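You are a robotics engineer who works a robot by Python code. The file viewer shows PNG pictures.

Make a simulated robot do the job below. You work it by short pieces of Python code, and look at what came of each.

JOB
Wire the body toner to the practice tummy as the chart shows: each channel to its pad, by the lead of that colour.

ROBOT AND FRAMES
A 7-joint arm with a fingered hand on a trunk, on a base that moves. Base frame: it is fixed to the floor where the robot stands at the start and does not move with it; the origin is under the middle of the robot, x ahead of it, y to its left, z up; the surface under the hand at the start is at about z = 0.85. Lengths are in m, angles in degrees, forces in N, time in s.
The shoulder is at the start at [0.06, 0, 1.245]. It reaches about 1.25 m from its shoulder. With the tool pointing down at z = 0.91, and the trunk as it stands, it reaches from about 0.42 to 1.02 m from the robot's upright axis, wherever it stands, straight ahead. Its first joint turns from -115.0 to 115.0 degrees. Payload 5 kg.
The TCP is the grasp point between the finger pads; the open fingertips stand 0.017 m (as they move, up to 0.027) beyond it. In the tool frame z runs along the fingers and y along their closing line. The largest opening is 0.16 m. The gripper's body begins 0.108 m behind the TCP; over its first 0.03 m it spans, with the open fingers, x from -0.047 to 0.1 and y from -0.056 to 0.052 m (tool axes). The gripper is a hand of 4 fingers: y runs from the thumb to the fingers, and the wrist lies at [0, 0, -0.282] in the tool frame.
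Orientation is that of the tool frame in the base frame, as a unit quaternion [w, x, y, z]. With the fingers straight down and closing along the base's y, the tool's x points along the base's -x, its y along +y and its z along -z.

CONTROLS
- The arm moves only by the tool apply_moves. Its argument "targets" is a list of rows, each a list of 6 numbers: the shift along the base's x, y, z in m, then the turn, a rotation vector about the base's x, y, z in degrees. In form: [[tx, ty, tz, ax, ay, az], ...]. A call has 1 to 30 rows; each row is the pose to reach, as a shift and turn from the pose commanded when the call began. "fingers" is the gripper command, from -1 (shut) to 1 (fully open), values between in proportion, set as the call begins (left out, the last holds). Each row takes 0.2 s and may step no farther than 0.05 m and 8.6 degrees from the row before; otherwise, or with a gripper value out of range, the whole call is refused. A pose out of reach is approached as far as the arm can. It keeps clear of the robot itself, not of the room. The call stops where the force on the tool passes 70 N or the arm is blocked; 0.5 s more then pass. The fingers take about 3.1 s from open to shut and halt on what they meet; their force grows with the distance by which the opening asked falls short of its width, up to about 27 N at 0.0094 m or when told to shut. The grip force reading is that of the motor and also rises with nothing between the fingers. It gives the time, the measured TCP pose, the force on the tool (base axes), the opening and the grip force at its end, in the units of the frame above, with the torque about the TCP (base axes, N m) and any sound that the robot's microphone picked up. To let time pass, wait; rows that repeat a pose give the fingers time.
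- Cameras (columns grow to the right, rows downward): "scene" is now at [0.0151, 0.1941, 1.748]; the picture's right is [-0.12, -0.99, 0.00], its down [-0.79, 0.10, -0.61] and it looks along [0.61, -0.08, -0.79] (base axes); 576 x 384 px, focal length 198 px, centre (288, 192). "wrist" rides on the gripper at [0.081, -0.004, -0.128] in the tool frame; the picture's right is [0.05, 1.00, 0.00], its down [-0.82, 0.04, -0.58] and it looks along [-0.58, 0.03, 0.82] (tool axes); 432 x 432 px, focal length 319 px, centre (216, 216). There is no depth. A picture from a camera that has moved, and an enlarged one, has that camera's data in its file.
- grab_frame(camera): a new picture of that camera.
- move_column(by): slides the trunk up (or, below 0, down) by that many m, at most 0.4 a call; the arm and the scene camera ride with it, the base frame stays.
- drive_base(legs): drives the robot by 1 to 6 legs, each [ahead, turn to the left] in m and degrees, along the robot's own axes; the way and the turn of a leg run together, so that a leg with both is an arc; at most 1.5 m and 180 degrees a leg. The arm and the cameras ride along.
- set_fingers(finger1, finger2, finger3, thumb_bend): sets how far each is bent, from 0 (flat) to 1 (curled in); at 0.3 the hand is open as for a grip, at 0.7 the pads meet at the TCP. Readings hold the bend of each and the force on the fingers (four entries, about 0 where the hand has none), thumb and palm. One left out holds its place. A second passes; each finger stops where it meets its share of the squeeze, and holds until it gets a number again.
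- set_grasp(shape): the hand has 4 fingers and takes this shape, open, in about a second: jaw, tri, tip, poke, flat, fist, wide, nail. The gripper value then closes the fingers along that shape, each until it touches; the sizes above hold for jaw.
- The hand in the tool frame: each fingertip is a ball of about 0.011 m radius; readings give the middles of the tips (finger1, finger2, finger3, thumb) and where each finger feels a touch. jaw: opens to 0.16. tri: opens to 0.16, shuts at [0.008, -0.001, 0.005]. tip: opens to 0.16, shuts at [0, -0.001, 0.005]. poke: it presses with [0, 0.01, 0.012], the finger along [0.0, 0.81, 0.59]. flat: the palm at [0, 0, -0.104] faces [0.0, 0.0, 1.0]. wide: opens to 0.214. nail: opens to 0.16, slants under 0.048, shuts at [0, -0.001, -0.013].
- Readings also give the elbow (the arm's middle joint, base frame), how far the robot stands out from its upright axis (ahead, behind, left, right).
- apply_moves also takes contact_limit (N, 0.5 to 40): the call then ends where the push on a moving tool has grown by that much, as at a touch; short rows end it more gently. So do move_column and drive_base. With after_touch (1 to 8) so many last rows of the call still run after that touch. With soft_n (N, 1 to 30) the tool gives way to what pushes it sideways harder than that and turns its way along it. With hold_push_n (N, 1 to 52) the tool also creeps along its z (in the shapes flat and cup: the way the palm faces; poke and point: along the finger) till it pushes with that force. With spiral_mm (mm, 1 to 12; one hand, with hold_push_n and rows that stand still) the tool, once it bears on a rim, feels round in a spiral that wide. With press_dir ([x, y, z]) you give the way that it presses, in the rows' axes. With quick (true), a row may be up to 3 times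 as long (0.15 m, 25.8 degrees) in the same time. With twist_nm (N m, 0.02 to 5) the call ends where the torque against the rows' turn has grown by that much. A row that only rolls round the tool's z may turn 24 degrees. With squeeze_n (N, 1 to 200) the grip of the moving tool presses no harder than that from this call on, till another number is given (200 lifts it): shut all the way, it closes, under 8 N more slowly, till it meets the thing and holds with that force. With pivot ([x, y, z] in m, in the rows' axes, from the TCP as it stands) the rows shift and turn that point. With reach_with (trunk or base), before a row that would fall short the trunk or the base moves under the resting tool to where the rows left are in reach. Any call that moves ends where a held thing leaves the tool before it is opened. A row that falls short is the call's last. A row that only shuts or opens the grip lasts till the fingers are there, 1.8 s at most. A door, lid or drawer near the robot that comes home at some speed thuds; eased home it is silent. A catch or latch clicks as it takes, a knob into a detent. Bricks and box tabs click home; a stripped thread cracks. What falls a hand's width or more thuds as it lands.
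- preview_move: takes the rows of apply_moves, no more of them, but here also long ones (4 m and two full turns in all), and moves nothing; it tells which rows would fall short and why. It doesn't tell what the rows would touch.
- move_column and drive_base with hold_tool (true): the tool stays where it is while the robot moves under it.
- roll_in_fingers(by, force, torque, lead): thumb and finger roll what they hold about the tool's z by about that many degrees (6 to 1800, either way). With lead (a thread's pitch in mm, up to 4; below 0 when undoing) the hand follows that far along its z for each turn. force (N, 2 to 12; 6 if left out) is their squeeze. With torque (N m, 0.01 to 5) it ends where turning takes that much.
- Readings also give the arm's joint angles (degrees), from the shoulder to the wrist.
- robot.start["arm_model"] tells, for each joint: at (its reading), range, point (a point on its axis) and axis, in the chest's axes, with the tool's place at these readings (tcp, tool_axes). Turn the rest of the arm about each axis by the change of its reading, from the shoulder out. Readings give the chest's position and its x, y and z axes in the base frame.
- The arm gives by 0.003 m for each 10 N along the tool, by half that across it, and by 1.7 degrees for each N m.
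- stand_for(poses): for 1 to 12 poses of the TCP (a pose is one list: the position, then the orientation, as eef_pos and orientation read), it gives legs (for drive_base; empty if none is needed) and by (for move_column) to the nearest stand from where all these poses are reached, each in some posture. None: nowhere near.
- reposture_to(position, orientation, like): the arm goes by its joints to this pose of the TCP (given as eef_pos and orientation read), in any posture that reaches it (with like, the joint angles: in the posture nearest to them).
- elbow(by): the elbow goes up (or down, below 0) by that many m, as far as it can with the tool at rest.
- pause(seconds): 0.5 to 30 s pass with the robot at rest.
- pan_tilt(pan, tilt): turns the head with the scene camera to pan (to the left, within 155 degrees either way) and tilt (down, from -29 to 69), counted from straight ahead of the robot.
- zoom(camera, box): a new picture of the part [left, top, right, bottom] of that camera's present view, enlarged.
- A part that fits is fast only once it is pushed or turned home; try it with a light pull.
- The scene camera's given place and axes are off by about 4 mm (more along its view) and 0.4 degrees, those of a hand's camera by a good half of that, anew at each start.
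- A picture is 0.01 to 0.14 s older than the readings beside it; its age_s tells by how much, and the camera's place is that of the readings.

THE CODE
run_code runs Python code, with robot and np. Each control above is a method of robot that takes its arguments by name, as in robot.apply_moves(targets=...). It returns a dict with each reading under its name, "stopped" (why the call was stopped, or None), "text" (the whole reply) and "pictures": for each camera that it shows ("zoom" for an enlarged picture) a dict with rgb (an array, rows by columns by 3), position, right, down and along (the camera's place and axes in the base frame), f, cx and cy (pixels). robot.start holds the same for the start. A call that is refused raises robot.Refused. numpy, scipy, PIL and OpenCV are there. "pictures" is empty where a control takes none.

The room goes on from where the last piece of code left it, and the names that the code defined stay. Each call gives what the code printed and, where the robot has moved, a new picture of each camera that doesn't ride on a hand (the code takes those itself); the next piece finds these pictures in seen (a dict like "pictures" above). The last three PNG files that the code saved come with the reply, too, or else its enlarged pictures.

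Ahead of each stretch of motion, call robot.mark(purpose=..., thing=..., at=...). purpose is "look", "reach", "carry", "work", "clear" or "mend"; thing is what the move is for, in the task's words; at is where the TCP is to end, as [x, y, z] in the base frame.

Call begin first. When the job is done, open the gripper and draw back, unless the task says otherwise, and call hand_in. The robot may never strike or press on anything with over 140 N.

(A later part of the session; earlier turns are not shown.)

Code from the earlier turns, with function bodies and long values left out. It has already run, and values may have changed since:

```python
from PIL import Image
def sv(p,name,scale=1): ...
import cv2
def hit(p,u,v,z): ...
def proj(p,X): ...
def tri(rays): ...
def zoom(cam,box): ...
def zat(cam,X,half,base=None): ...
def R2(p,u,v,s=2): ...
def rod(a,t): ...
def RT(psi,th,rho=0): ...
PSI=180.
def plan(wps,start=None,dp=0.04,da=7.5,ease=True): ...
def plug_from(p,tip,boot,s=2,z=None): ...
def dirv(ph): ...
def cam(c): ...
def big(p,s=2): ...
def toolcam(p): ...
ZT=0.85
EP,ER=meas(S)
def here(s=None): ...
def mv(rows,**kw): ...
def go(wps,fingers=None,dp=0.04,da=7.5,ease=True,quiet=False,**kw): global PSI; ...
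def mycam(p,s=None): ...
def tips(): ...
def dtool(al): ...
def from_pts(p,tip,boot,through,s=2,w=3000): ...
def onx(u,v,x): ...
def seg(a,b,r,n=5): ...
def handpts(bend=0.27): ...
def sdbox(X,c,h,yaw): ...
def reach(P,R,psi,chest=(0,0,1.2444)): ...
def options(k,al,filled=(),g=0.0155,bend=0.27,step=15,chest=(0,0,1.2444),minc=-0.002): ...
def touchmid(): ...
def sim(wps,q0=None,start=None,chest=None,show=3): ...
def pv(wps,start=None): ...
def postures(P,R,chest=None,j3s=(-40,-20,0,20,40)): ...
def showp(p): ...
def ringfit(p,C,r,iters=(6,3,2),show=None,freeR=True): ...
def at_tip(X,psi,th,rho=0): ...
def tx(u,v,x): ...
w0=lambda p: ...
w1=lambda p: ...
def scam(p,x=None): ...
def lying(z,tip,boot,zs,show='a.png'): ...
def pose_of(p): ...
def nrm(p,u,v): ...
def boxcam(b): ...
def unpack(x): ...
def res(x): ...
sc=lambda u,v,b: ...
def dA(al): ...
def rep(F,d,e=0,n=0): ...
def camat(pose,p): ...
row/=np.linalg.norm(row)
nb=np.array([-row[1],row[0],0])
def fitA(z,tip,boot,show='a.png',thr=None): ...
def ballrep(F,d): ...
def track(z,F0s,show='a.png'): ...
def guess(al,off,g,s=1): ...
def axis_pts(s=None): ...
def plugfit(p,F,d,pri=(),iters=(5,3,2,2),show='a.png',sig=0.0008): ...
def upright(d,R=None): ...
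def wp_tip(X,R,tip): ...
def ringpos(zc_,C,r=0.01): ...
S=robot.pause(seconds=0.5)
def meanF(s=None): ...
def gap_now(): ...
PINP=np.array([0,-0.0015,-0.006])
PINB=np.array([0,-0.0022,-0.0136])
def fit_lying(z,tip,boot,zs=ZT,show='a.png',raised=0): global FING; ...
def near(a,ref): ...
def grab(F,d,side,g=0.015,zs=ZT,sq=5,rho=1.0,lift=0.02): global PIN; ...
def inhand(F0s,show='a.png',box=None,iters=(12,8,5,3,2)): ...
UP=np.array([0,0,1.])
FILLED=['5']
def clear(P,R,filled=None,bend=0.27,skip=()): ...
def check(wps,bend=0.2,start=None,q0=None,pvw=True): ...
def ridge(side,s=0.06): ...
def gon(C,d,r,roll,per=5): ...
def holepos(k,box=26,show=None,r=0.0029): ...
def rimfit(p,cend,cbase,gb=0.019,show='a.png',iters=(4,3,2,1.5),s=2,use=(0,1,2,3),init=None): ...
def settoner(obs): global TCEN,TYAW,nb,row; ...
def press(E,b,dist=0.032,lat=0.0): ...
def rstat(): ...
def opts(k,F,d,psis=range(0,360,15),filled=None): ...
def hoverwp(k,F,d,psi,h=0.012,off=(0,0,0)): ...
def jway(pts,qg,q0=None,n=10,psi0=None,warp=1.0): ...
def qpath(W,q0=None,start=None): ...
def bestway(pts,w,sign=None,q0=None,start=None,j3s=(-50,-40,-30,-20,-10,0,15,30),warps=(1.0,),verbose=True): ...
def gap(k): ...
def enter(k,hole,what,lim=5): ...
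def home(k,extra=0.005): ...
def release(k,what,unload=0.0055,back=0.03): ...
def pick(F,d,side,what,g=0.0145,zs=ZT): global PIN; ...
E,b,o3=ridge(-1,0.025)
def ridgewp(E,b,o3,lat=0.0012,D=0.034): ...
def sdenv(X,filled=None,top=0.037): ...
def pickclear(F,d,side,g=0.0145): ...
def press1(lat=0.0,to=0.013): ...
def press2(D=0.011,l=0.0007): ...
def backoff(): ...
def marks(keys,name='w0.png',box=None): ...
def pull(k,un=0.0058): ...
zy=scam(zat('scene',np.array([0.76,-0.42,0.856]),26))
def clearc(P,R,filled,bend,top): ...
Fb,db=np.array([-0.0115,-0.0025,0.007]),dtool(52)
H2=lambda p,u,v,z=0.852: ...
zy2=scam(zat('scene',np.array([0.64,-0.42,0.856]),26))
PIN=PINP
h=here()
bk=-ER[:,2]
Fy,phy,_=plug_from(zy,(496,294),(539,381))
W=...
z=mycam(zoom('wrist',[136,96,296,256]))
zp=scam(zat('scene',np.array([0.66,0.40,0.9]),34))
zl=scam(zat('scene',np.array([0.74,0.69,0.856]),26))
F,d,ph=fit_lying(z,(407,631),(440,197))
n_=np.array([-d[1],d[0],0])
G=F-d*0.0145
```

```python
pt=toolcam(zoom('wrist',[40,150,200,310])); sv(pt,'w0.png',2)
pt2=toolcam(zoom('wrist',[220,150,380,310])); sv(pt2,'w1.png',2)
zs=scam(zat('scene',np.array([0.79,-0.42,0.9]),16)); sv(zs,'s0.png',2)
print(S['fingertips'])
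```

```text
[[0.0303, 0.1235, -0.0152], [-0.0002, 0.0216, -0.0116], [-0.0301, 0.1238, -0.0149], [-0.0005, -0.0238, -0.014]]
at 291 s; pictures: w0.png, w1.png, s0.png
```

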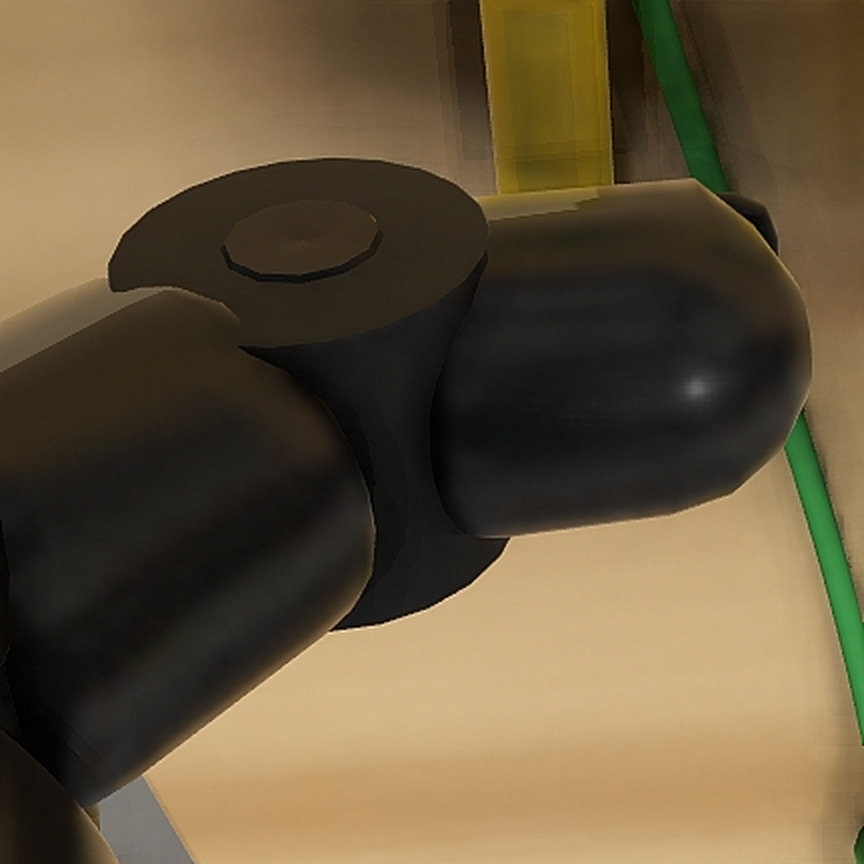

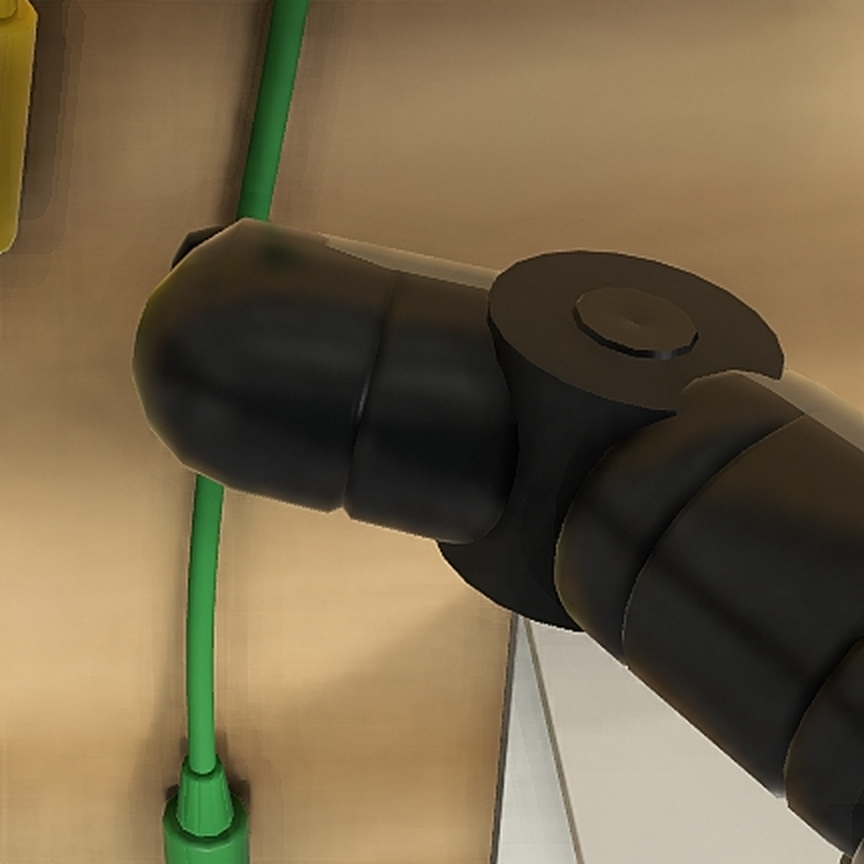

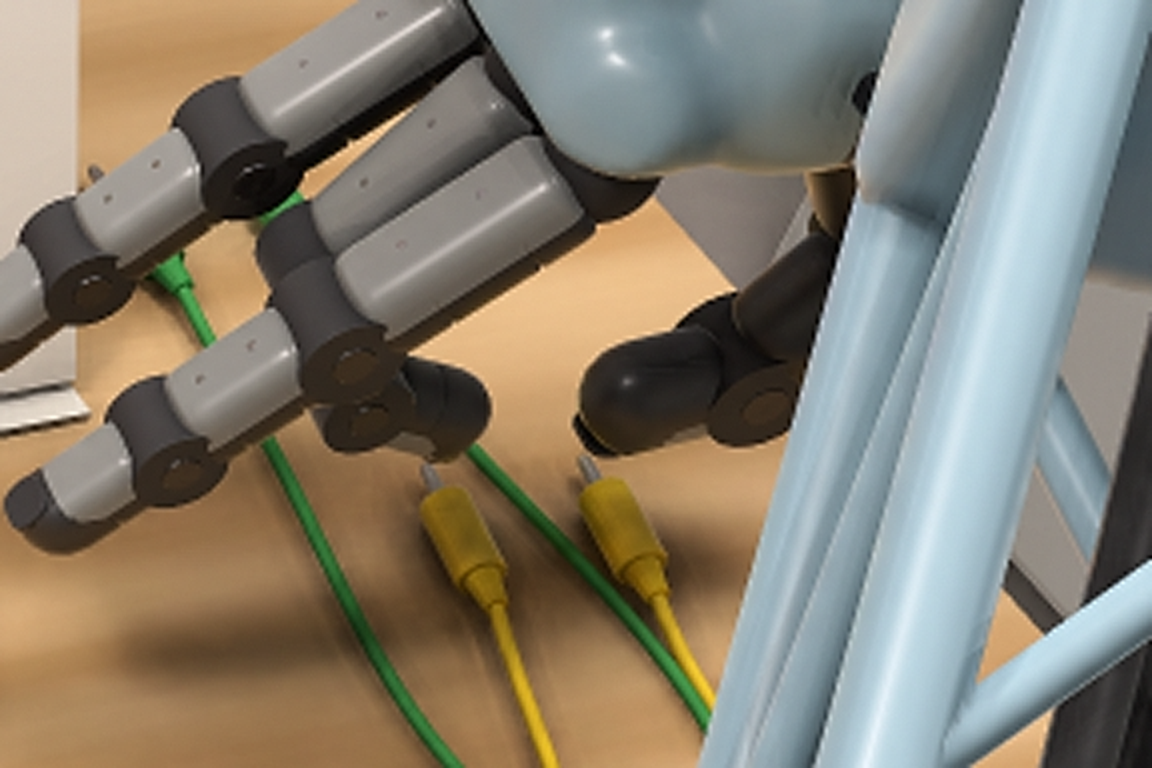

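```python
def w2t(X): return ER.T@(X-EP)
for nm_,p_,uv,uvs in (('thumb',pt,(303,237),(765,406)),('f2',pt2,(635,319),(372,420))):
    X,e=tri([R2(mycam(p_),*uv),R2(zs,*uvs)]);print(nm_,w2t(X),e)
    for x0 in (0.011,0.013,0.015):
        o,r=R2(p_,*uv);P_=o+r*(x0-o[0])/r[0];o,r=R2(p_,*((109,275) if nm_=='thumb' else (490,300)));Q_=o+r*(x0-0.001-o[0])/r[0];print('   x',x0,P_,'r %.4f'%np.linalg.norm((Q_-P_)[1:]))
```

```text
thumb [ 0.0138 -0.0477 -0.0203] [0.0005787827225442857, 0.0005787827225441384]
   x 0.011 [ 0.011  -0.0489 -0.0166] r 0.0132
   x 0.013 [ 0.013  -0.0476 -0.0197] r 0.0128
   x 0.015 [ 0.015  -0.0463 -0.0229] r 0.0124
f2 [ 0.012   0.0457 -0.0201] [0.0006005878118125843, 0.000600587811812448]
   x 0.011 [ 0.011   0.0463 -0.0196] r 0.0102
   x 0.013 [ 0.013   0.0448 -0.0227] r 0.0099
   x 0.015 [ 0.015   0.0433 -0.0258] r 0.0096
at 291 s; pictures: none, as the robot has not moved
```

```python
sc=scam(cam('scene'));zw=scam(zat('scene',np.array([0.85,-0.65,0.85]),50));sv(zw,'s0.png',1.5)
T3=np.array([-0.030,0.124,-0.015]);T1=np.array([0.030,0.124,-0.015])
def tipwp(X,o,T): return list(np.array(X)+RT(*o)@(PIN-T))+list(o)
o=[178,0,-8]
W=[tipwp([0.787,-0.425,0.895],o,T3),tipwp([0.787,-0.4405,0.878],o,T3),tipwp([0.787,-0.4405,0.866],o,T3)]
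W2=[tipwp([0.787,-0.476,0.866],o,T3)]
print(np.round(W+W2,3));print(check(W+W2,bend=0.02));sim(W+W2)
print('table corner',hit(zy2,1100/2,575/2,0.85),'edge',hit(zy2,600/2,0,0.85))
```

```text
[[  0.753  -0.549   0.904 178.      0.     -8.   ]
 [  0.753  -0.565   0.887 178.      0.     -8.   ]
 [  0.753  -0.565   0.875 178.      0.     -8.   ]
 [  0.753  -0.6     0.875 178.      0.     -8.   ]]
clear min (0.005, 'f1/table') at row 5 of 6 end (0.005, 'f1/table') | q end [  35   64   -8   55    1   57 -127] max dq 6.0 ik err 0.0000 elbow [ 0.44 -0.27  1.33]
[  0.753  -0.6     0.875 178.      0.     -8.   ] 6 rows: every row is in reach
True
1 [  0.78  -0.45   0.9  178.03  -0.08  -1.79] [  29   55   -6   69    4   56 -122] 0.0000 elbow [ 0.44 -0.21  1.39]
4 [  0.75  -0.55   0.9  178.     0.    -8.  ] [  32   58   -9   63    1   55 -125] 0.0000 elbow [ 0.43 -0.24  1.37]
6 [  0.75  -0.6    0.87 178.     0.    -8.  ] [  35   64   -8   55    1   57 -127] 0.0000 elbow [ 0.44 -0.27  1.33]
table corner [ 0.5392 -0.5769  0.85  ] edge [ 0.8451 -0.5375  0.85  ]
at 291 s; pictures: scene, s0.png
```

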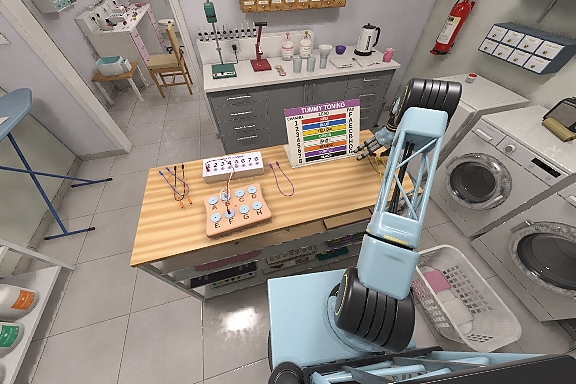

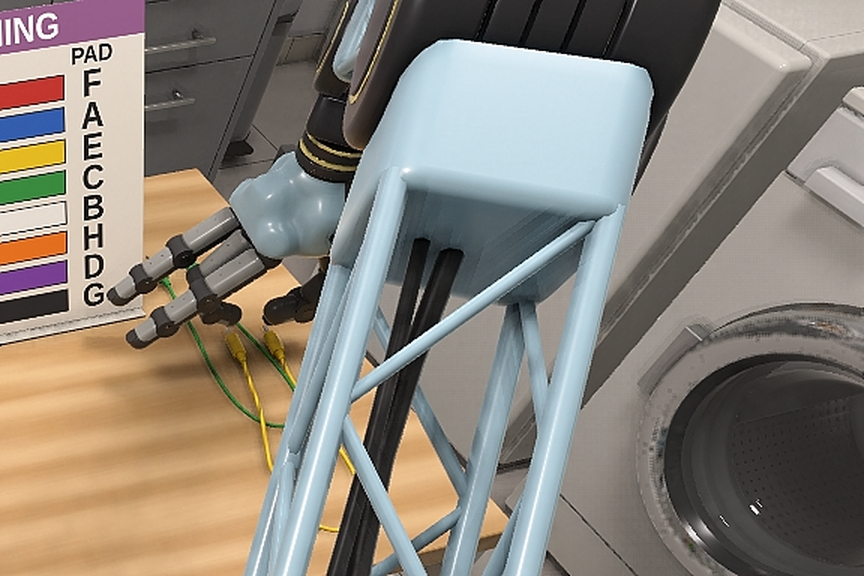

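```python
print(hit(zw,527/1.5,462/1.5,0.0))
robot.mark(purpose='work',thing='yellow lead, spare plug nudged aside',at=[float(v) for v in W2[0][:3]])
go(W[:2],dp=0.03,quiet=True)
go([W[2],W2[0]],dp=0.006,ease=False,contact_limit=4)
print(tips()[2],S['finger forces'])
sv(cam('wrist'),'w0.png',2)
zs=scam(zat('scene',np.array([0.79,-0.45,0.87]),16)); sv(zs,'s0.png',2)
```

```text
[ 1.2494 -1.5024  0.    ]
t=296.8 pinch [ 0.7531 -0.6005  0.8746] ang [177.9   0.   -8.1] F [-0.5, 0.9, 0.3] open 0.0226 grip 0.1 q [  35   64   -8   55    1   57 -127] stopped: None
   > touch: [-, -, [-0.0294, 0.1171, -0.0085], -]
[ 0.7875 -0.4761  0.8643] [0.1, 0.0, 0.4, 0.1, 0.0, 0.0]
at 297 s; pictures: scene, w0.png, s0.png
```

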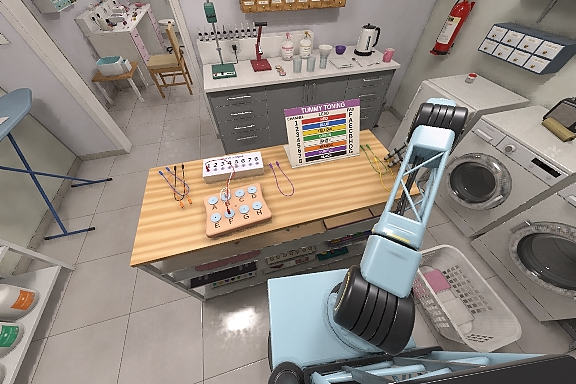

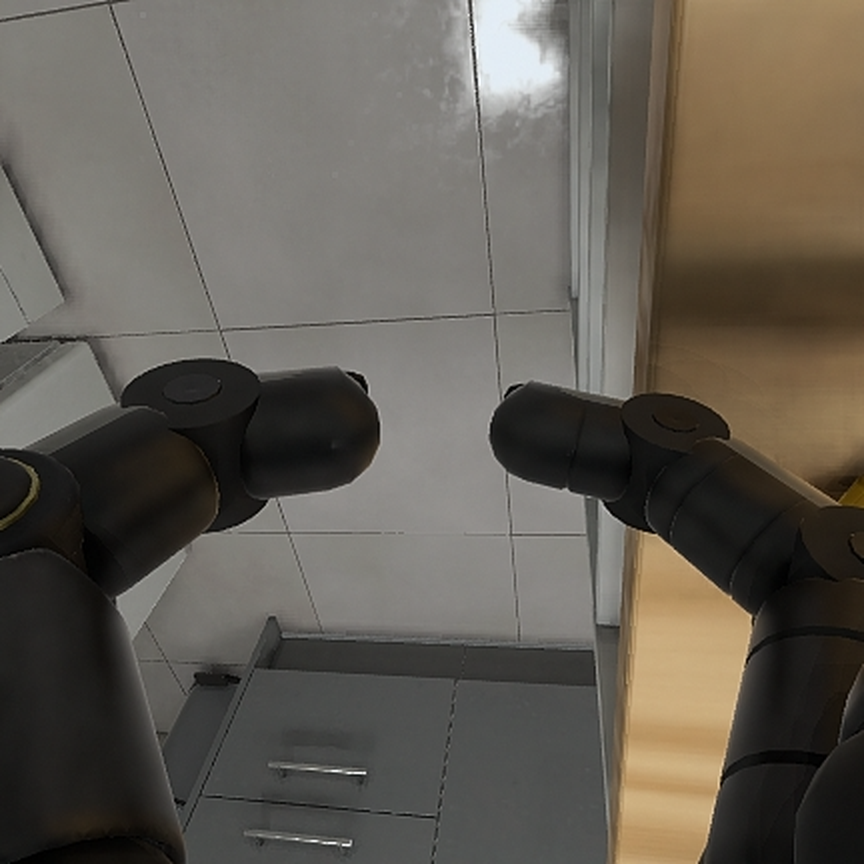

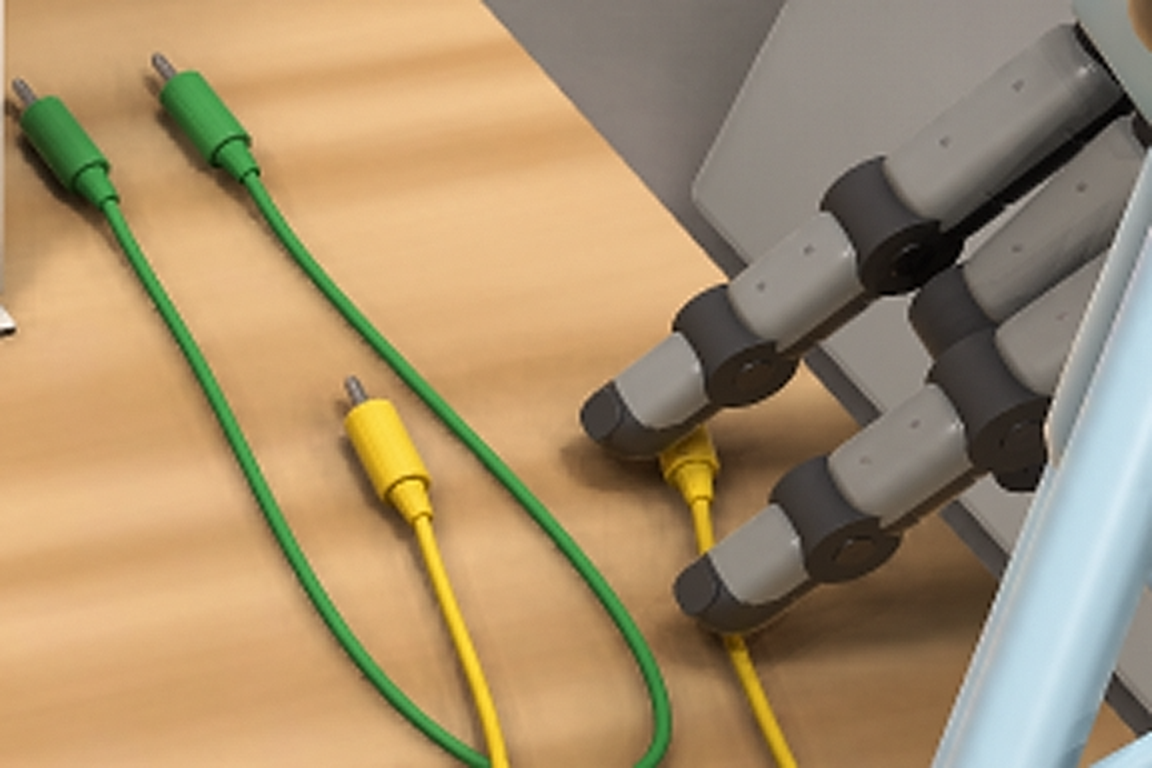

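```python
a=H2(zs,700,497,0.856);print(a)
G=a+dirv(-12)*0.0215;h=here()
robot.mark(purpose='reach',thing='yellow lead plug',at=[float(G[0]),float(G[1]),0.86])
go([[h[0],h[1]+0.012,h[2]+0.022,178,0,-5],[G[0]-0.01,G[1]-0.035,0.903,174,0,0],[G[0],G[1],0.895,170,0,2]],dp=0.03)
z=mycam(zoom('wrist',[136,96,296,256])); sv(z,'w0.png',2)
```

```text
[ 0.7659 -0.4872  0.856 ]
t=298.9 pinch [ 0.7868 -0.492   0.8949] ang [170.2  -0.1   1.9] F [-0.8, 0.0, -0.1] open 0.0226 grip 0.0 q [  32   60   -4   58    6   62 -118] stopped: None
at 299 s; pictures: scene, w0.png
```

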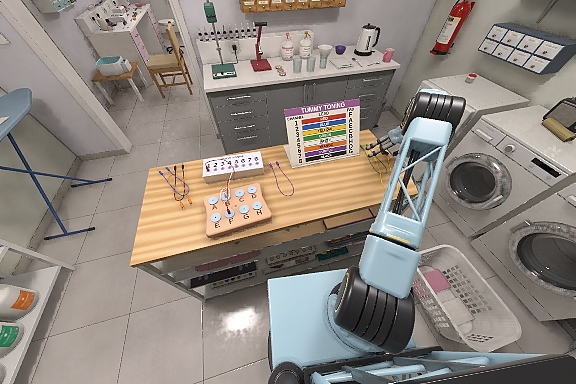

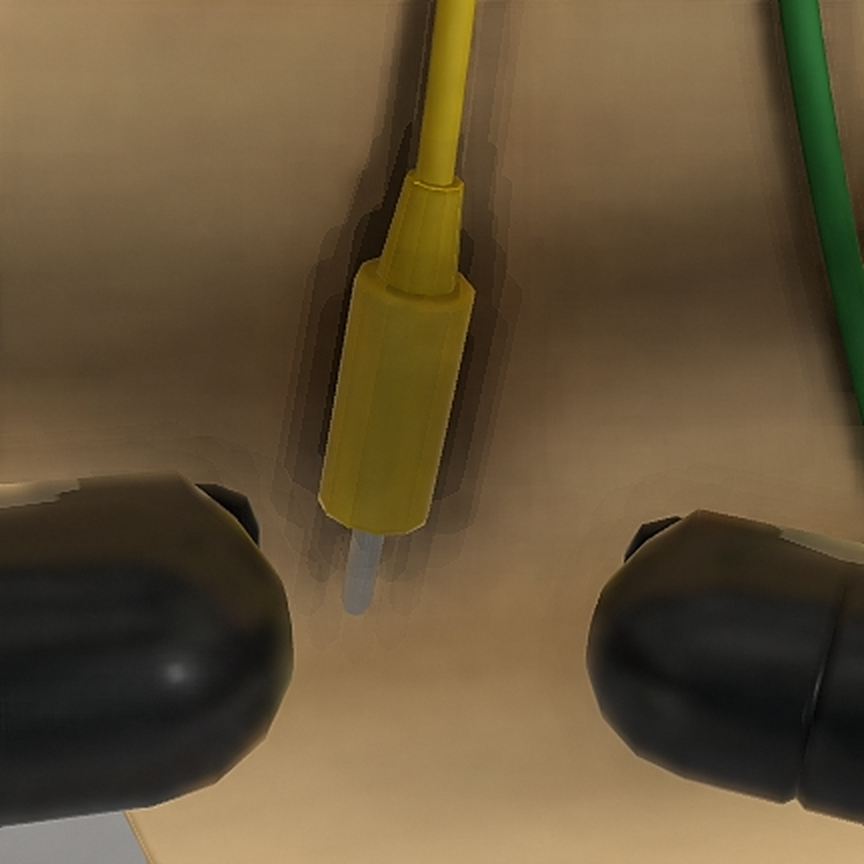

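```python
F,d,ph=fit_lying(z,(355,613),(437,180),show='w0.png');print(pickclear(F,d,-1))
def pick(F,d,side,what,g=0.0145,zs=ZT,rho=2.0,fing=None):
    global PIN
    PIN=PINP;ph=np.degrees(np.arctan2(d[1],d[0]));psi=near(ph+(0 if side>0 else 180),PSI);G=F-d*g
    robot.mark(purpose='reach',thing=what,at=[float(G[0]),float(G[1]),zs])
    go([[G[0],G[1],zs+0.0135,psi,0,rho]],dp=0.012,quiet=True,fingers=fing)
    mv([[0,0,-0.002*k] for k in range(1,8)],contact_limit=2.5);print('down',here()[:3],S['finger forces'],S.get('touch'),bool(S['stopped']))
    if here()[2]>zs+0.0078: print('too high');return None,None
    mv([[0,0,0]]*2,fingers=-1,squeeze_n=5,hold_push_n=2.5,press_dir=[0,0,-1]);print('shut',S['opening'],S['finger forces'],S.get('touch'))
    robot.mark(purpose='carry',thing=what,at=[float(G[0]),float(G[1]),zs+0.025])
    mv([[0,0,0.006],[0,0,0.014],[0,0,0.024]]);print(S['opening'],S['finger forces'],S.get('touch'));PIN=PINB
    return inhand([guess(0,0.006,g,side)])
F,d=pick(F,d,-1,'yellow lead plug',rho=2.5)
def drag(W,p0,L=0.43,zb=0.86):
    P,P0=plan(W,dp=0.01,ease=False);p=np.array(p0[:2],float);out=[]
    for x in P:
        r=np.sqrt(max(L*L-(x[2]-0.015-zb)**2,0));v=x[:2]-p;n=np.linalg.norm(v)
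        if n>r: p=p+v*(1-r/n)
        out.append(p.copy())
    return np.array(out)
wr=ridgewp(E,b,o3,lat=0.0008);wE=hoverwp('E',Fb,db,290,0.014)
Wt=[[0.72,-0.42,1.02,168,-15,5],[0.58,-0.2,1.18,175,-35,15],[0.52,0.05,1.2,180,-45,25],[0.58,0.2,1.15,183,-50,35],[0.76,0.195,1.0,185,-55,43],wr]
D=drag(Wt+[[0.7,0.24,1.0,220,0,0],[0.52,0.42,1.0,280,30,0],wE],[0.767,-0.418]);print(np.round(D[::12],3),D[-1])
print(check(Wt,bend=0.22));q=sim(Wt)
```

```text
picked [ 0.8   -0.498  0.856] 342.8 L 0.0497 fit [ 0.799  -0.498   0.8575] 343.0 slope -1.9 e 0.17 n 219
[(0.0244, 'f3/chart'), (0.0451, 'f3/chart')]
down [ 0.7848 -0.4947  0.8563] [0.0, 0.1, 0.0, 0.0, 0.9, 0.1] [None, None, None, [0.0003, -0.0246, -0.0022]] True
shut 0.005 [0.3, 3.4, 0.1, 0.0, 3.4, 0.1] [None, [0.0, 0.004, -0.0077], None, [-0.0001, -0.0074, -0.0088]]
0.005 [0.0, 3.4, 0.0, 0.0, 3.6, 0.0] [None, [0.0004, 0.0044, -0.0079], None, [-0.0001, -0.007, -0.0091]]
face [-0.0153 -0.0024 -0.0065] alpha -0.4 skew 0.0 tip [-0.0293 -0.0024 -0.0066] err 0.22 n 157 axis z at x=0: -0.0064
   ball line: 15.3 mm behind the face, off axis 7.2 mm
[[ 0.767 -0.418]
 [ 0.767 -0.418]
 [ 0.767 -0.418]
 [ 0.767 -0.418]
 [ 0.767 -0.418]
 [ 0.695 -0.319]
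 [ 0.638 -0.215]
 [ 0.612 -0.14 ]
 [ 0.61  -0.125]
 [ 0.61  -0.125]
 [ 0.61  -0.125]
 [ 0.61  -0.125]
 [ 0.61  -0.125]
 [ 0.607 -0.051]
 [ 0.594  0.033]] [0.5918 0.041 ]
clear min (0.0331, 'f3/chart') at row 1 of 32 end (0.0384, 'th/toner') | q end [ 110  -17  121  132  127   23 -165] max dq 45.0 ik err 0.2493 elbow [0.15 0.15 1.61]
[  0.824   0.207   0.936 184.816 -55.     45.   ] 16 rows: would fall short: row 10, 11 (row 10: joint 4 at its end (1 is at the shoulder); short by 0.029 m and 2.0 degrees; another posture of the arm reaches the last pose; with reach_with the robot looks for a place f
False
1 [  0.77  -0.48   0.92 164.24  -3.74   2.99] [  33   55   -4   67    9   56 -114] 0.0000 elbow [ 0.42 -0.24  1.39]
4 [  0.73  -0.43   1.01 167.67 -14.04   4.77] [  37   38    1   88   13   43 -122] 0.0000 elbow [ 0.33 -0.2   1.51]
7 [  0.67  -0.36   1.09 170.54 -22.59   7.66] [  43   23    9  105   22   37 -131] 0.0000 elbow [ 0.24 -0.16  1.58]
10 [  0.62  -0.28   1.15 173.   -29.85  11.52] [  51   10   16  118   36   35 -142] 0.0000 elbow [ 0.15 -0.09  1.63]
13 [  0.57  -0.18   1.18 175.59 -36.33  16.01] [  52   -2   20  130   55   37 -154] 0.0000 elbow [ 0.08 -0.01  1.64]
16 [  0.54  -0.07   1.2  177.82 -40.96  20.1 ] [  48  -13   22  141   69   37 -158] 0.0000 elbow [0.02 0.07 1.64]
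19 [  0.52   0.05   1.2  179.99 -44.99  24.98] [  10  -17    3  145   74   24 -149] 0.0089 elbow [-0.05  0.02  1.63]
22 [  0.55   0.16   1.18 181.91 -48.1   31.02] [  46  -17   51  145  108   29 -165] 0.0123 elbow [-0.    0.11  1.63]
25 [  0.62   0.2    1.12 183.8  -51.85  37.74] [  93  -17   98  139  118   36 -165] 0.0476 elbow [0.11 0.15 1.62]
28 [  0.71   0.2    1.04 184.81 -54.47  41.35] [ 110  -17  117  134  121   30 -165] 0.1119 elbow [0.15 0.14 1.61]
31 [  0.8    0.2    0.96 184.95 -55.    44.24] [ 110  -17  120  132  126   24 -165] 0.2138 elbow [0.15 0.15 1.61]
32 [  0.82   0.21   0.94 184.82 -55.    45.  ] [ 110  -17  121  132  127   23 -165] 0.2493 elbow [0.15 0.15 1.61]
at 305 s; pictures: scene, w0.png, a.png
```

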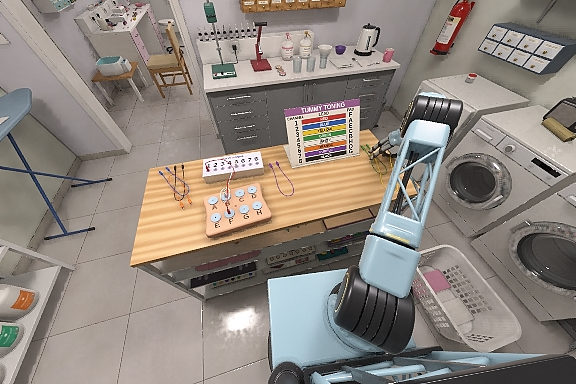

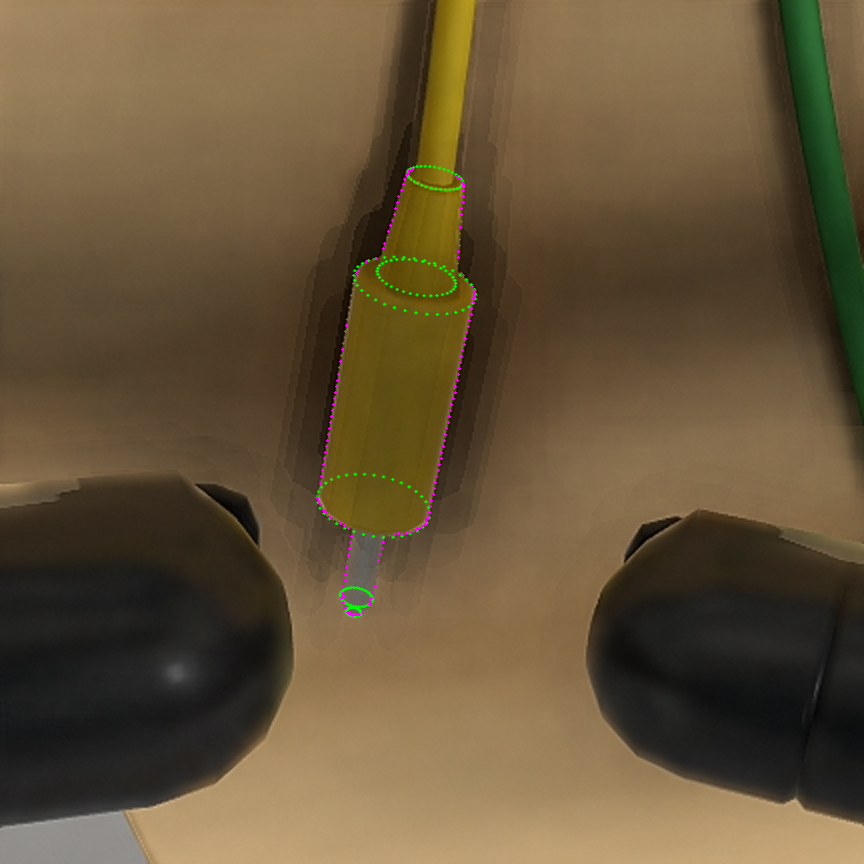

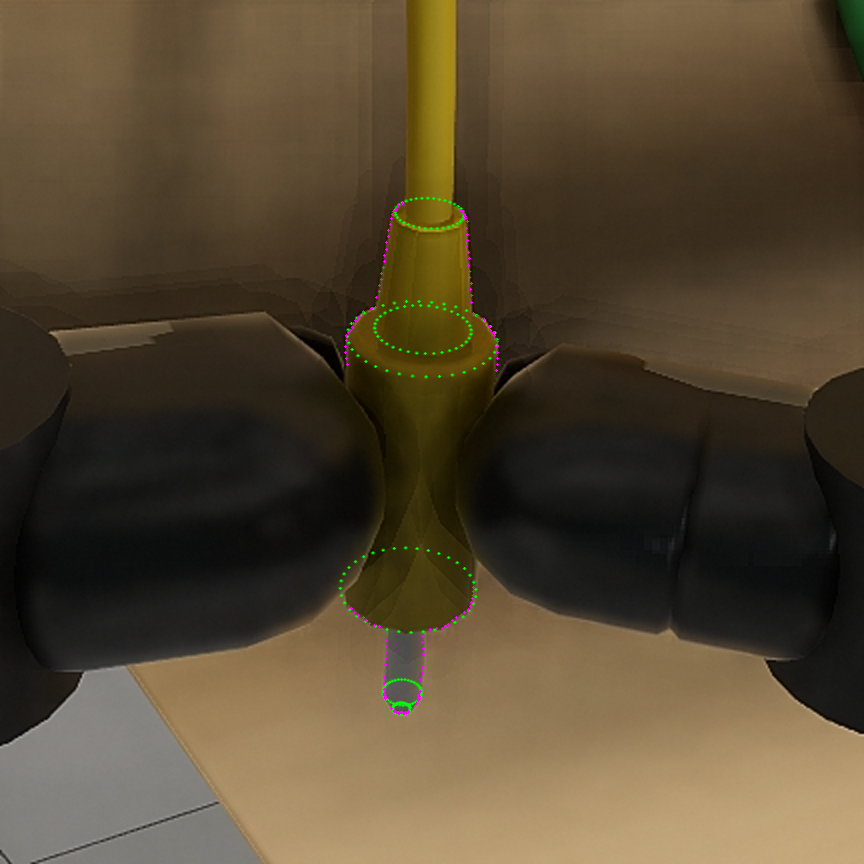

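```python
pts=[[0.73,-0.42,1.03],[0.62,-0.2,1.16],[0.58,0.04,1.17],[0.64,0.18,1.10],[0.77,0.195,0.99]]
Wt=bestway(pts,wr,sign=-1,warps=(1.25,1.6,2,2.6,3.2),j3s=(-30,-20,-10,0,15))
D=drag(Wt+[[0.7,0.24,1.0,220,0,0],[0.52,0.42,1.0,280,30,0],wE],[0.767,-0.418]);print(np.round(D[::14],3),D[-1])
print(check(Wt,bend=0.22));q=sim(Wt)
```

```text
cost 782 aim [  4  45  15 118 -25 -46 -42] warp 3.2 ends [  8  46  20 118 -23 -44 -46] rows 30 max dq 8 psi 185
cost 807 aim [  4  45  15 118 -25 -46 -42] warp 2.6 ends [  3  45  14 118 -25 -46 -41] rows 29 max dq 11 psi 185
cost 825 aim [  4  45  15 118 -25 -46 -42] warp 1.6 ends [ 12  47  25 118 -22 -43 -50] rows 29 max dq 7 psi 185
[[ 0.767 -0.418]
 [ 0.767 -0.418]
 [ 0.767 -0.418]
 [ 0.767 -0.418]
 [ 0.741 -0.37 ]
 [ 0.688 -0.25 ]
 [ 0.671 -0.188]
 [ 0.671 -0.188]
 [ 0.671 -0.188]
 [ 0.674 -0.171]
 [ 0.665 -0.077]
 [ 0.636  0.039]] [0.6313 0.0523]
clear min (0.0318, 'f3/chart') at row 1 of 30 end (0.0384, 'th/toner') | q end [  8  46  20 118 -23 -44 -46] max dq 8.0 ik err 0.0001 elbow [ 0.45 -0.04  1.46]
[  0.824   0.207   0.936 184.816 -55.     45.   ] 30 rows: every row is in reach
True
1 [  0.78  -0.48   0.92 163.09  -0.27   2.73] [  32   57   -5   62    8   62 -112] 0.0000 elbow [ 0.43 -0.24  1.38]
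4 [  0.74  -0.43   1.02 163.84  -0.83   3.2 ] [  30   44   -5   75    8   61 -111] 0.0000 elbow [ 0.38 -0.19  1.47]
7 [  0.69  -0.35   1.09 166.02  -1.73   3.56] [  27   31   -4   89    7   60 -111] 0.0000 elbow [ 0.32 -0.14  1.55]
10 [  0.64  -0.26   1.15 169.95  -3.79   3.37] [  23   18   -3  101    6   58 -109] 0.0000 elbow [ 0.24 -0.08  1.6 ]
13 [  0.61  -0.15   1.16 176.58  -7.17   2.04] [  17    9    1  112    4   53 -105] 0.0000 elbow [ 0.17 -0.03  1.63]
16 [  0.58  -0.03   1.17 185.06 -13.15  -0.27] [  10    1    6  121    2   45 -101] 0.0000 elbow [ 0.11 -0.    1.64]
19 [  0.59   0.09   1.16 193.33 -21.15  -1.62] [  4  -1  13 126   0  33 -94] 0.0000 elbow [0.1  0.01 1.64]
22 [  0.64   0.17   1.1  194.05 -30.45   0.56] [ -3   8  15 127 -14  15 -74] 0.0001 elbow [0.17 0.02 1.63]
25 [  0.72   0.19   1.03 188.06 -40.94  11.9 ] [ -8  22   7 125 -17  -9 -62] 0.0000 elbow [0.28 0.04 1.59]
28 [  0.8    0.2    0.97 185.25 -50.44  31.1 ] [  3  37  15 121 -20 -33 -53] 0.0000 elbow [ 0.39 -0.01  1.52]
30 [  0.82   0.21   0.94 184.82 -55.    45.  ] [  8  46  20 118 -23 -44 -46] 0.0000 elbow [ 0.45 -0.04  1.46]
at 305 s; pictures: scene
```

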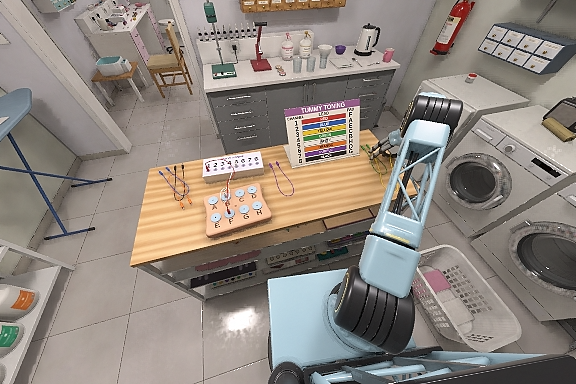

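```python
pts=[[0.72,-0.42,1.03],[0.58,-0.2,1.15],[0.52,0.05,1.15],[0.59,0.2,1.09],[0.76,0.2,0.99]]
Wt=bestway(pts,wr,sign=-1,warps=(2,2.6,3.2,4),j3s=(-20,-10,0,15))
D=drag(Wt+[[0.66,0.22,1.0,220,0,0],[0.5,0.36,1.0,280,30,0],wE],[0.767,-0.418]);print(D[-1])
if check(Wt,bend=0.22):
    robot.mark(purpose='carry',thing='yellow lead plug',at=[float(v) for v in wr[:3]])
    go(Wt);print(S['finger forces'])
    F,d=inhand([(F,d)],show=None)
    def edgeview():
        zz=mycam(zoom('wrist',[146,106,286,246]));im=big(zz)
        for t in np.linspace(-0.05,0.06,12):
            u=proj(zz,E+nb*t)*2; cv2.circle(im,(int(u[0]),int(u[1])),2,(0,255,0),-1)
        Image.fromarray(im).save('w0.png');print('lateral %.4f'%((here()[:3]-E)@ER[:,1]))
    edgeview()
    zp=scam(zat('scene',np.array([0.7,-0.22,0.86]),44)); sv(zp,'s0.png',2)
```

```text
cost 809 aim [  4  45  15 118 -25 -46 -42] warp 4 ends [  8  46  20 118 -24 -44 -46] rows 32 max dq 9 psi 185
cost 848 aim [  4  45  15 118 -25 -46 -42] warp 3.2 ends [  4  45  15 118 -25 -46 -42] rows 32 max dq 10 psi 185
cost 882 aim [ -8  44   0 118 -28 -50 -30] warp 4 ends [ -8  44   0 118 -28 -50 -31] rows 32 max dq 11 psi 185
[0.5885 0.0402]
clear min (0.0318, 'f3/chart') at row 1 of 32 end (0.0384, 'th/toner') | q end [  8  46  20 118 -24 -44 -46] max dq 9.0 ik err 0.0001 elbow [ 0.45 -0.04  1.46]
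[  0.824   0.207   0.936 184.816 -55.     45.   ] 16 rows: every row is in reach
t=313.7 pinch [0.8233 0.2063 0.9356] ang [184.5 -54.5  44.8] F [0.1, -0.2, -0.2] open 0.0025 grip 4.4 q [  9  46  20 118 -24 -44 -46] stopped: None
   > touch: [-, [-0.0009, 0.0024, -0.0027], -, [0.0009, -0.0081, -0.0024]]
[0.0, 4.4, 0.1, 0.0, 4.7, 0.1]
face [-0.0181 -0.0028 -0.0024] alpha -11.7 skew -0.6 tip [-0.0318 -0.0029 -0.0052] err 0.32 n 166 axis z at x=0: 0.0014
   ball line: 15.4 mm behind the face, off axis 14.7 mm
lateral 0.0002
at 314 s; pictures: scene, w0.png, s0.png
```

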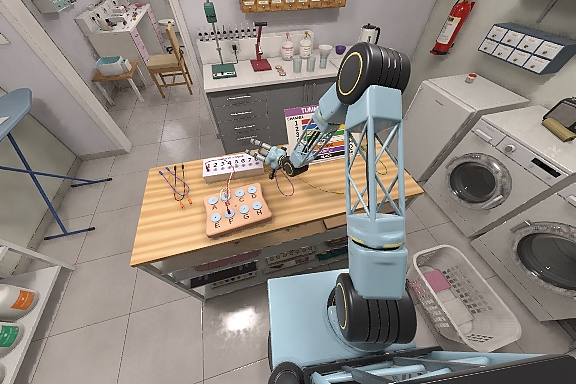

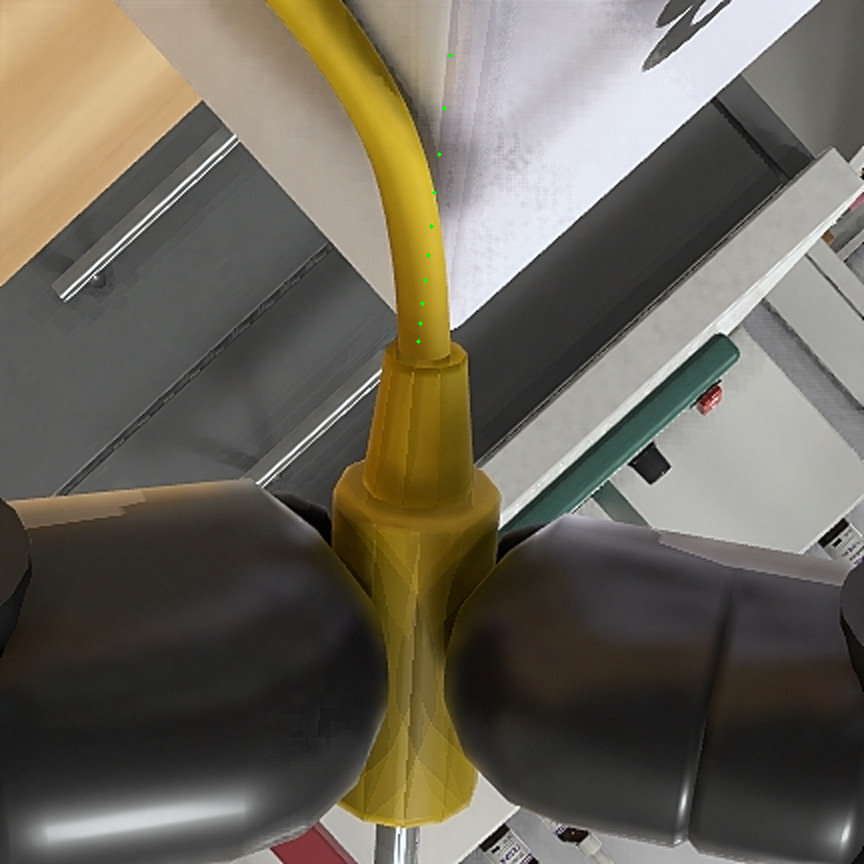

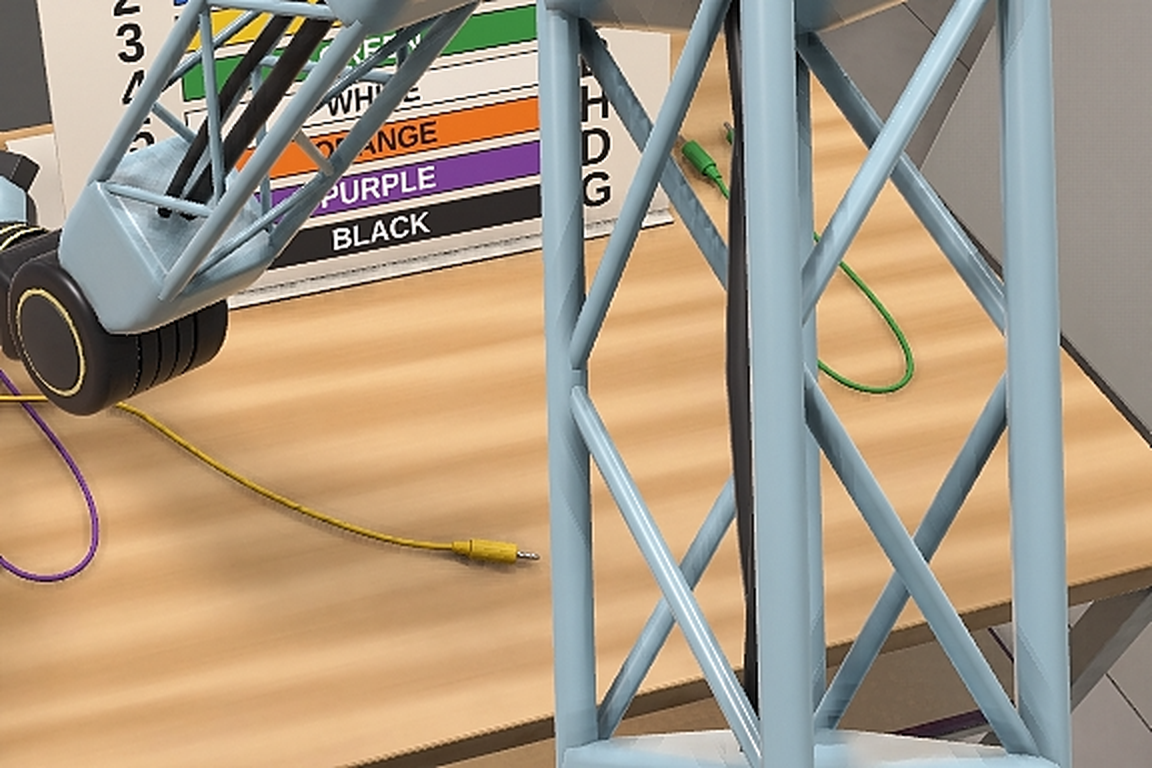

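```python
for s_ in (-0.012,0.0,0.025):
    E_,b_,o_=ridge(-1,s_)
    for rho in (35,45):
        print(s_,rho,[(th,clearc(E_+b_*0.02-RT(o_[0],th,rho)@PINB,RT(o_[0],th,rho),[],0.2,0.04)) for th in (10,0,-10,-20,-30)])
zc=scam(zat('scene',np.array([0.87,0.06,1.0]),30)); im=big(zc)
Rz=rod(UP,np.radians(7.3))
for P_ in ([0,0.212,0.305],[-0.0965,0.212,0],[-0.048,0.212,0.152],[0,0.1,0.305]):
    u=proj(zc,np.array([0.918,-0.127,0.85])+Rz@P_)*2; cv2.drawMarker(im,(int(u[0]),int(u[1])),(0,255,0),0,14)
Image.fromarray(im).save('s0.png')
```

```text
-0.012 35 [(10, (-0.02, 'wrist/chart')), (0, (0.013, 'palm/chart')), (-10, (0.021, 'palm/chart')), (-20, (0.031, 'palm/chart')), (-30, (0.046, 'palm/chart'))]
-0.012 45 [(10, (-0.027, 'wrist/chart')), (0, (-0.001, 'palm/chart')), (-10, (0.011, 'palm/chart')), (-20, (0.023, 'palm/chart')), (-30, (0.041, 'palm/chart'))]
0.0 35 [(10, (-0.031, 'wrist/chart')), (0, (0.011, 'wrist/chart')), (-10, (0.012, 'palm/chart')), (-20, (0.027, 'palm/chart')), (-30, (0.035, 'palm/chart'))]
0.0 45 [(10, (-0.039, 'wrist/chart')), (0, (-0.001, 'palm/chart')), (-10, (0.006, 'palm/chart')), (-20, (0.02, 'palm/chart')), (-30, (0.03, 'palm/chart'))]
0.025 35 [(10, (-0.055, 'wrist/chart')), (0, (-0.012, 'wrist/chart')), (-10, (0.01, 'palm/chart')), (-20, (0.013, 'palm/chart')), (-30, (0.024, 'palm/chart'))]
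0.025 45 [(10, (-0.063, 'wrist/chart')), (0, (-0.018, 'wrist/chart')), (-10, (-0.005, 'palm/chart')), (-20, (0.007, 'palm/chart')), (-30, (0.018, 'palm/chart'))]
at 314 s; pictures: s0.png
```

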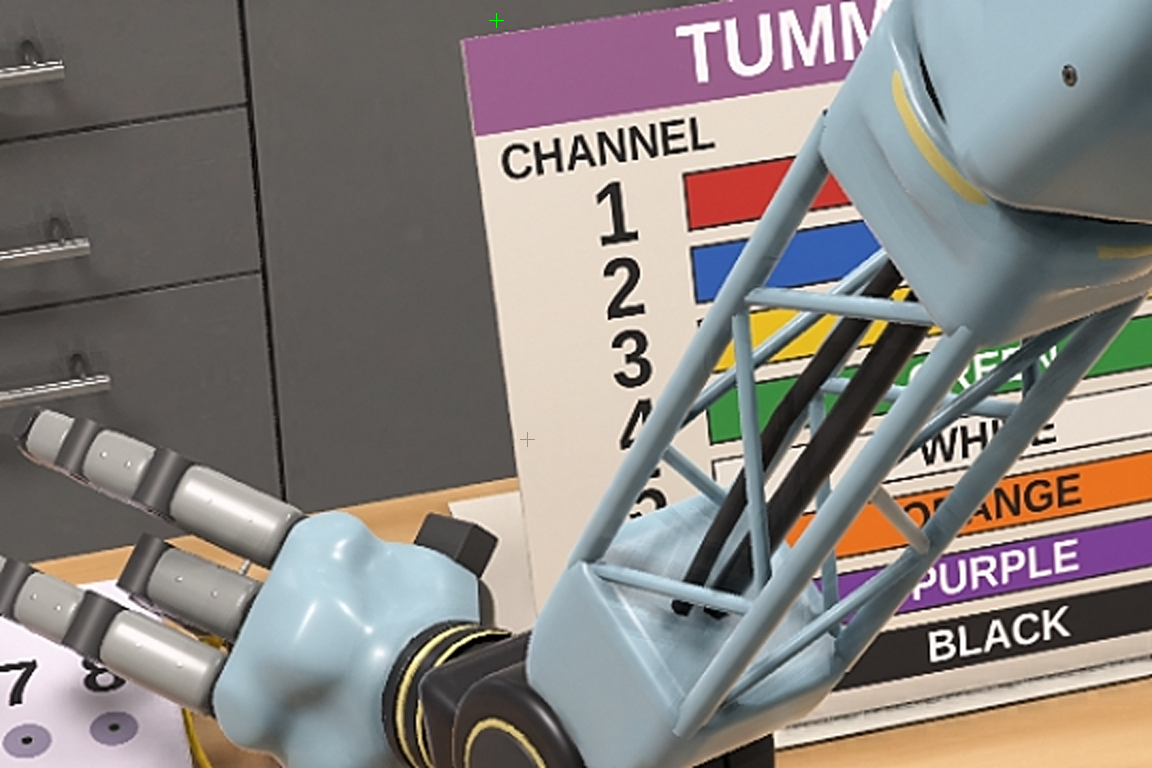

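```python
def bvec(rho): return row*np.sin(np.radians(rho))+UP*np.cos(np.radians(rho))
E,b,o3=ridge(-1,0.03)
b1=bvec(25);o1=[o3[0],-10,25]
W=[list(E+bvec(32)*0.035)+[o3[0],-35,30],list(E+b1*0.033)+o1]
print(check(W,bend=0.22));sim(W)
R=RT(*o1);print(clearc(E+b1*0.01-R@PINB,R,FILLED,0.14,0.05),clear(E+b1*0.0105-R@PINB,R,FILLED,0.22))
```

```text
clear min (0.027, 'palm/chart') at row 5 of 7 end (0.0272, 'wrist/chart') | q end [ 30  64  64  90 -46  43 -54] max dq 17.0 ik err 0.0002 elbow [ 0.47 -0.19  1.35]
[  0.828   0.217   0.941 184.816 -10.     25.   ] 7 rows: every row is in reach
True
1 [  0.83   0.21   0.94 184.65 -49.59  39.63] [  8  44  20 116 -27 -35 -46] 0.0000 elbow [ 0.43 -0.04  1.47]
4 [  0.83   0.21   0.94 184.82 -31.24  28.77] [ 22  47  41 106 -50   2 -37] 0.0000 elbow [ 0.43 -0.12  1.46]
7 [  0.83   0.22   0.94 184.82 -10.    25.  ] [ 30  64  64  90 -46  43 -54] 0.0002 elbow [ 0.47 -0.19  1.35]
(0.019, 'f1/plug5') (0.0178, 'f2/toner')
at 314 s; pictures: scene
```

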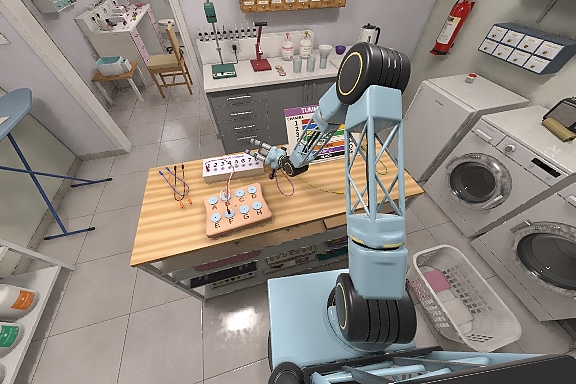

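```python
E,b,o3=ridge(-1,0.02)
for th,rho in ((-15,20),(-15,16),(-20,20)):
    b1=bvec(rho);o1=[o3[0],th,rho];W=[list(E+bvec((45+rho)/2)*0.035)+[o3[0],(th-55)/2,(45+rho)/2],list(E+b1*0.033)+o1]
    print(check(W,bend=0.22,pvw=False));R=RT(*o1);print(clearc(E+b1*0.01-R@PINB,R,[],0.14,0.05),clearc(E+b1*0.01-R@PINB,R,FILLED,0.14,0.05),clear(E+b1*0.0105-R@PINB,R,FILLED,0.22))
```

```text
clear min (0.0317, 'f1/plug5') at row 7 of 7 end (0.0317, 'f1/plug5') | q end [ 28  58  60  96 -52  37 -45] max dq 16.0 ik err 0.0001 elbow [ 0.46 -0.17  1.39]
True
(0.048, 'wrist/chart') (0.016, 'f1/plug5') (0.0149, 'f1/toner')
clear min (0.0274, 'f1/plug5') at row 7 of 7 end (0.0274, 'f1/plug5') | q end [ 23  54  54  95 -49  36 -46] max dq 14.0 ik err 0.0002 elbow [ 0.46 -0.13  1.41]
True
(0.049, 'wrist/chart') (0.014, 'f1/plug5') (0.0079, 'f1/toner')
clear min (0.0303, 'f1/plug5') at row 6 of 6 end (0.0303, 'f1/plug5') | q end [ 25  53  53 100 -52  27 -42] max dq 15.0 ik err 0.0001 elbow [ 0.45 -0.15  1.42]
True
(0.051, 'palm/chart') (0.015, 'f1/plug5') (0.0129, 'f1/toner')
at 314 s; pictures: none, as the robot has not moved
```

```python
b1=bvec(20);o1=[o3[0],-15,20]
W=[list(E+bvec(27)*0.039)+[o3[0],-37,27],list(E+b1*0.033)+o1]
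print(check(W,bend=0.22))
robot.mark(purpose='mend',thing='yellow lead plug',at=[float(v) for v in E+b1*0.01])
go(W,da=5.5,squeeze_n=4,fingers=-1);print(S['finger forces'])
F,d=inhand([(F,d)],show='a.png');edgeview()
B_=EP+ER@(F-d*0.036);print('boot end',(B_-E)@b1,(B_-E)@ER[:,1])
```

```text
clear min (0.0317, 'f1/plug5') at row 7 of 7 end (0.0317, 'f1/plug5') | q end [ 24  53  52  96 -41  32 -53] max dq 14.0 ik err 0.0002 elbow [ 0.45 -0.14  1.42]
[  0.818   0.219   0.942 184.816 -15.     20.   ] 7 rows: every row is in reach
True
t=316.4 pinch [0.8172 0.2186 0.9422] ang [184.8 -15.1  20.2] F [0.2, -0.3, 0.5] open 0.0026 grip 3.5 q [ 23  52  50  96 -37  31 -55] stopped: None
   > touch: [-, [0.001, 0.0046, -0.0029], -, [0.001, -0.0066, -0.0025]]
[0.0, 3.8, 0.0, 0.0, 3.7, 0.0]
face [-0.0178 -0.0022 -0.0005] alpha -4.9 skew 0.2 tip [-0.0317 -0.0021 -0.0017] err 0.29 n 159 axis z at x=0: 0.0010
   ball line: 16.6 mm behind the face, off axis 14.6 mm
lateral 0.0001
boot end 0.012697369458343443 2.3715182143811338e-05
at 316 s; pictures: scene, a.png, w0.png
```

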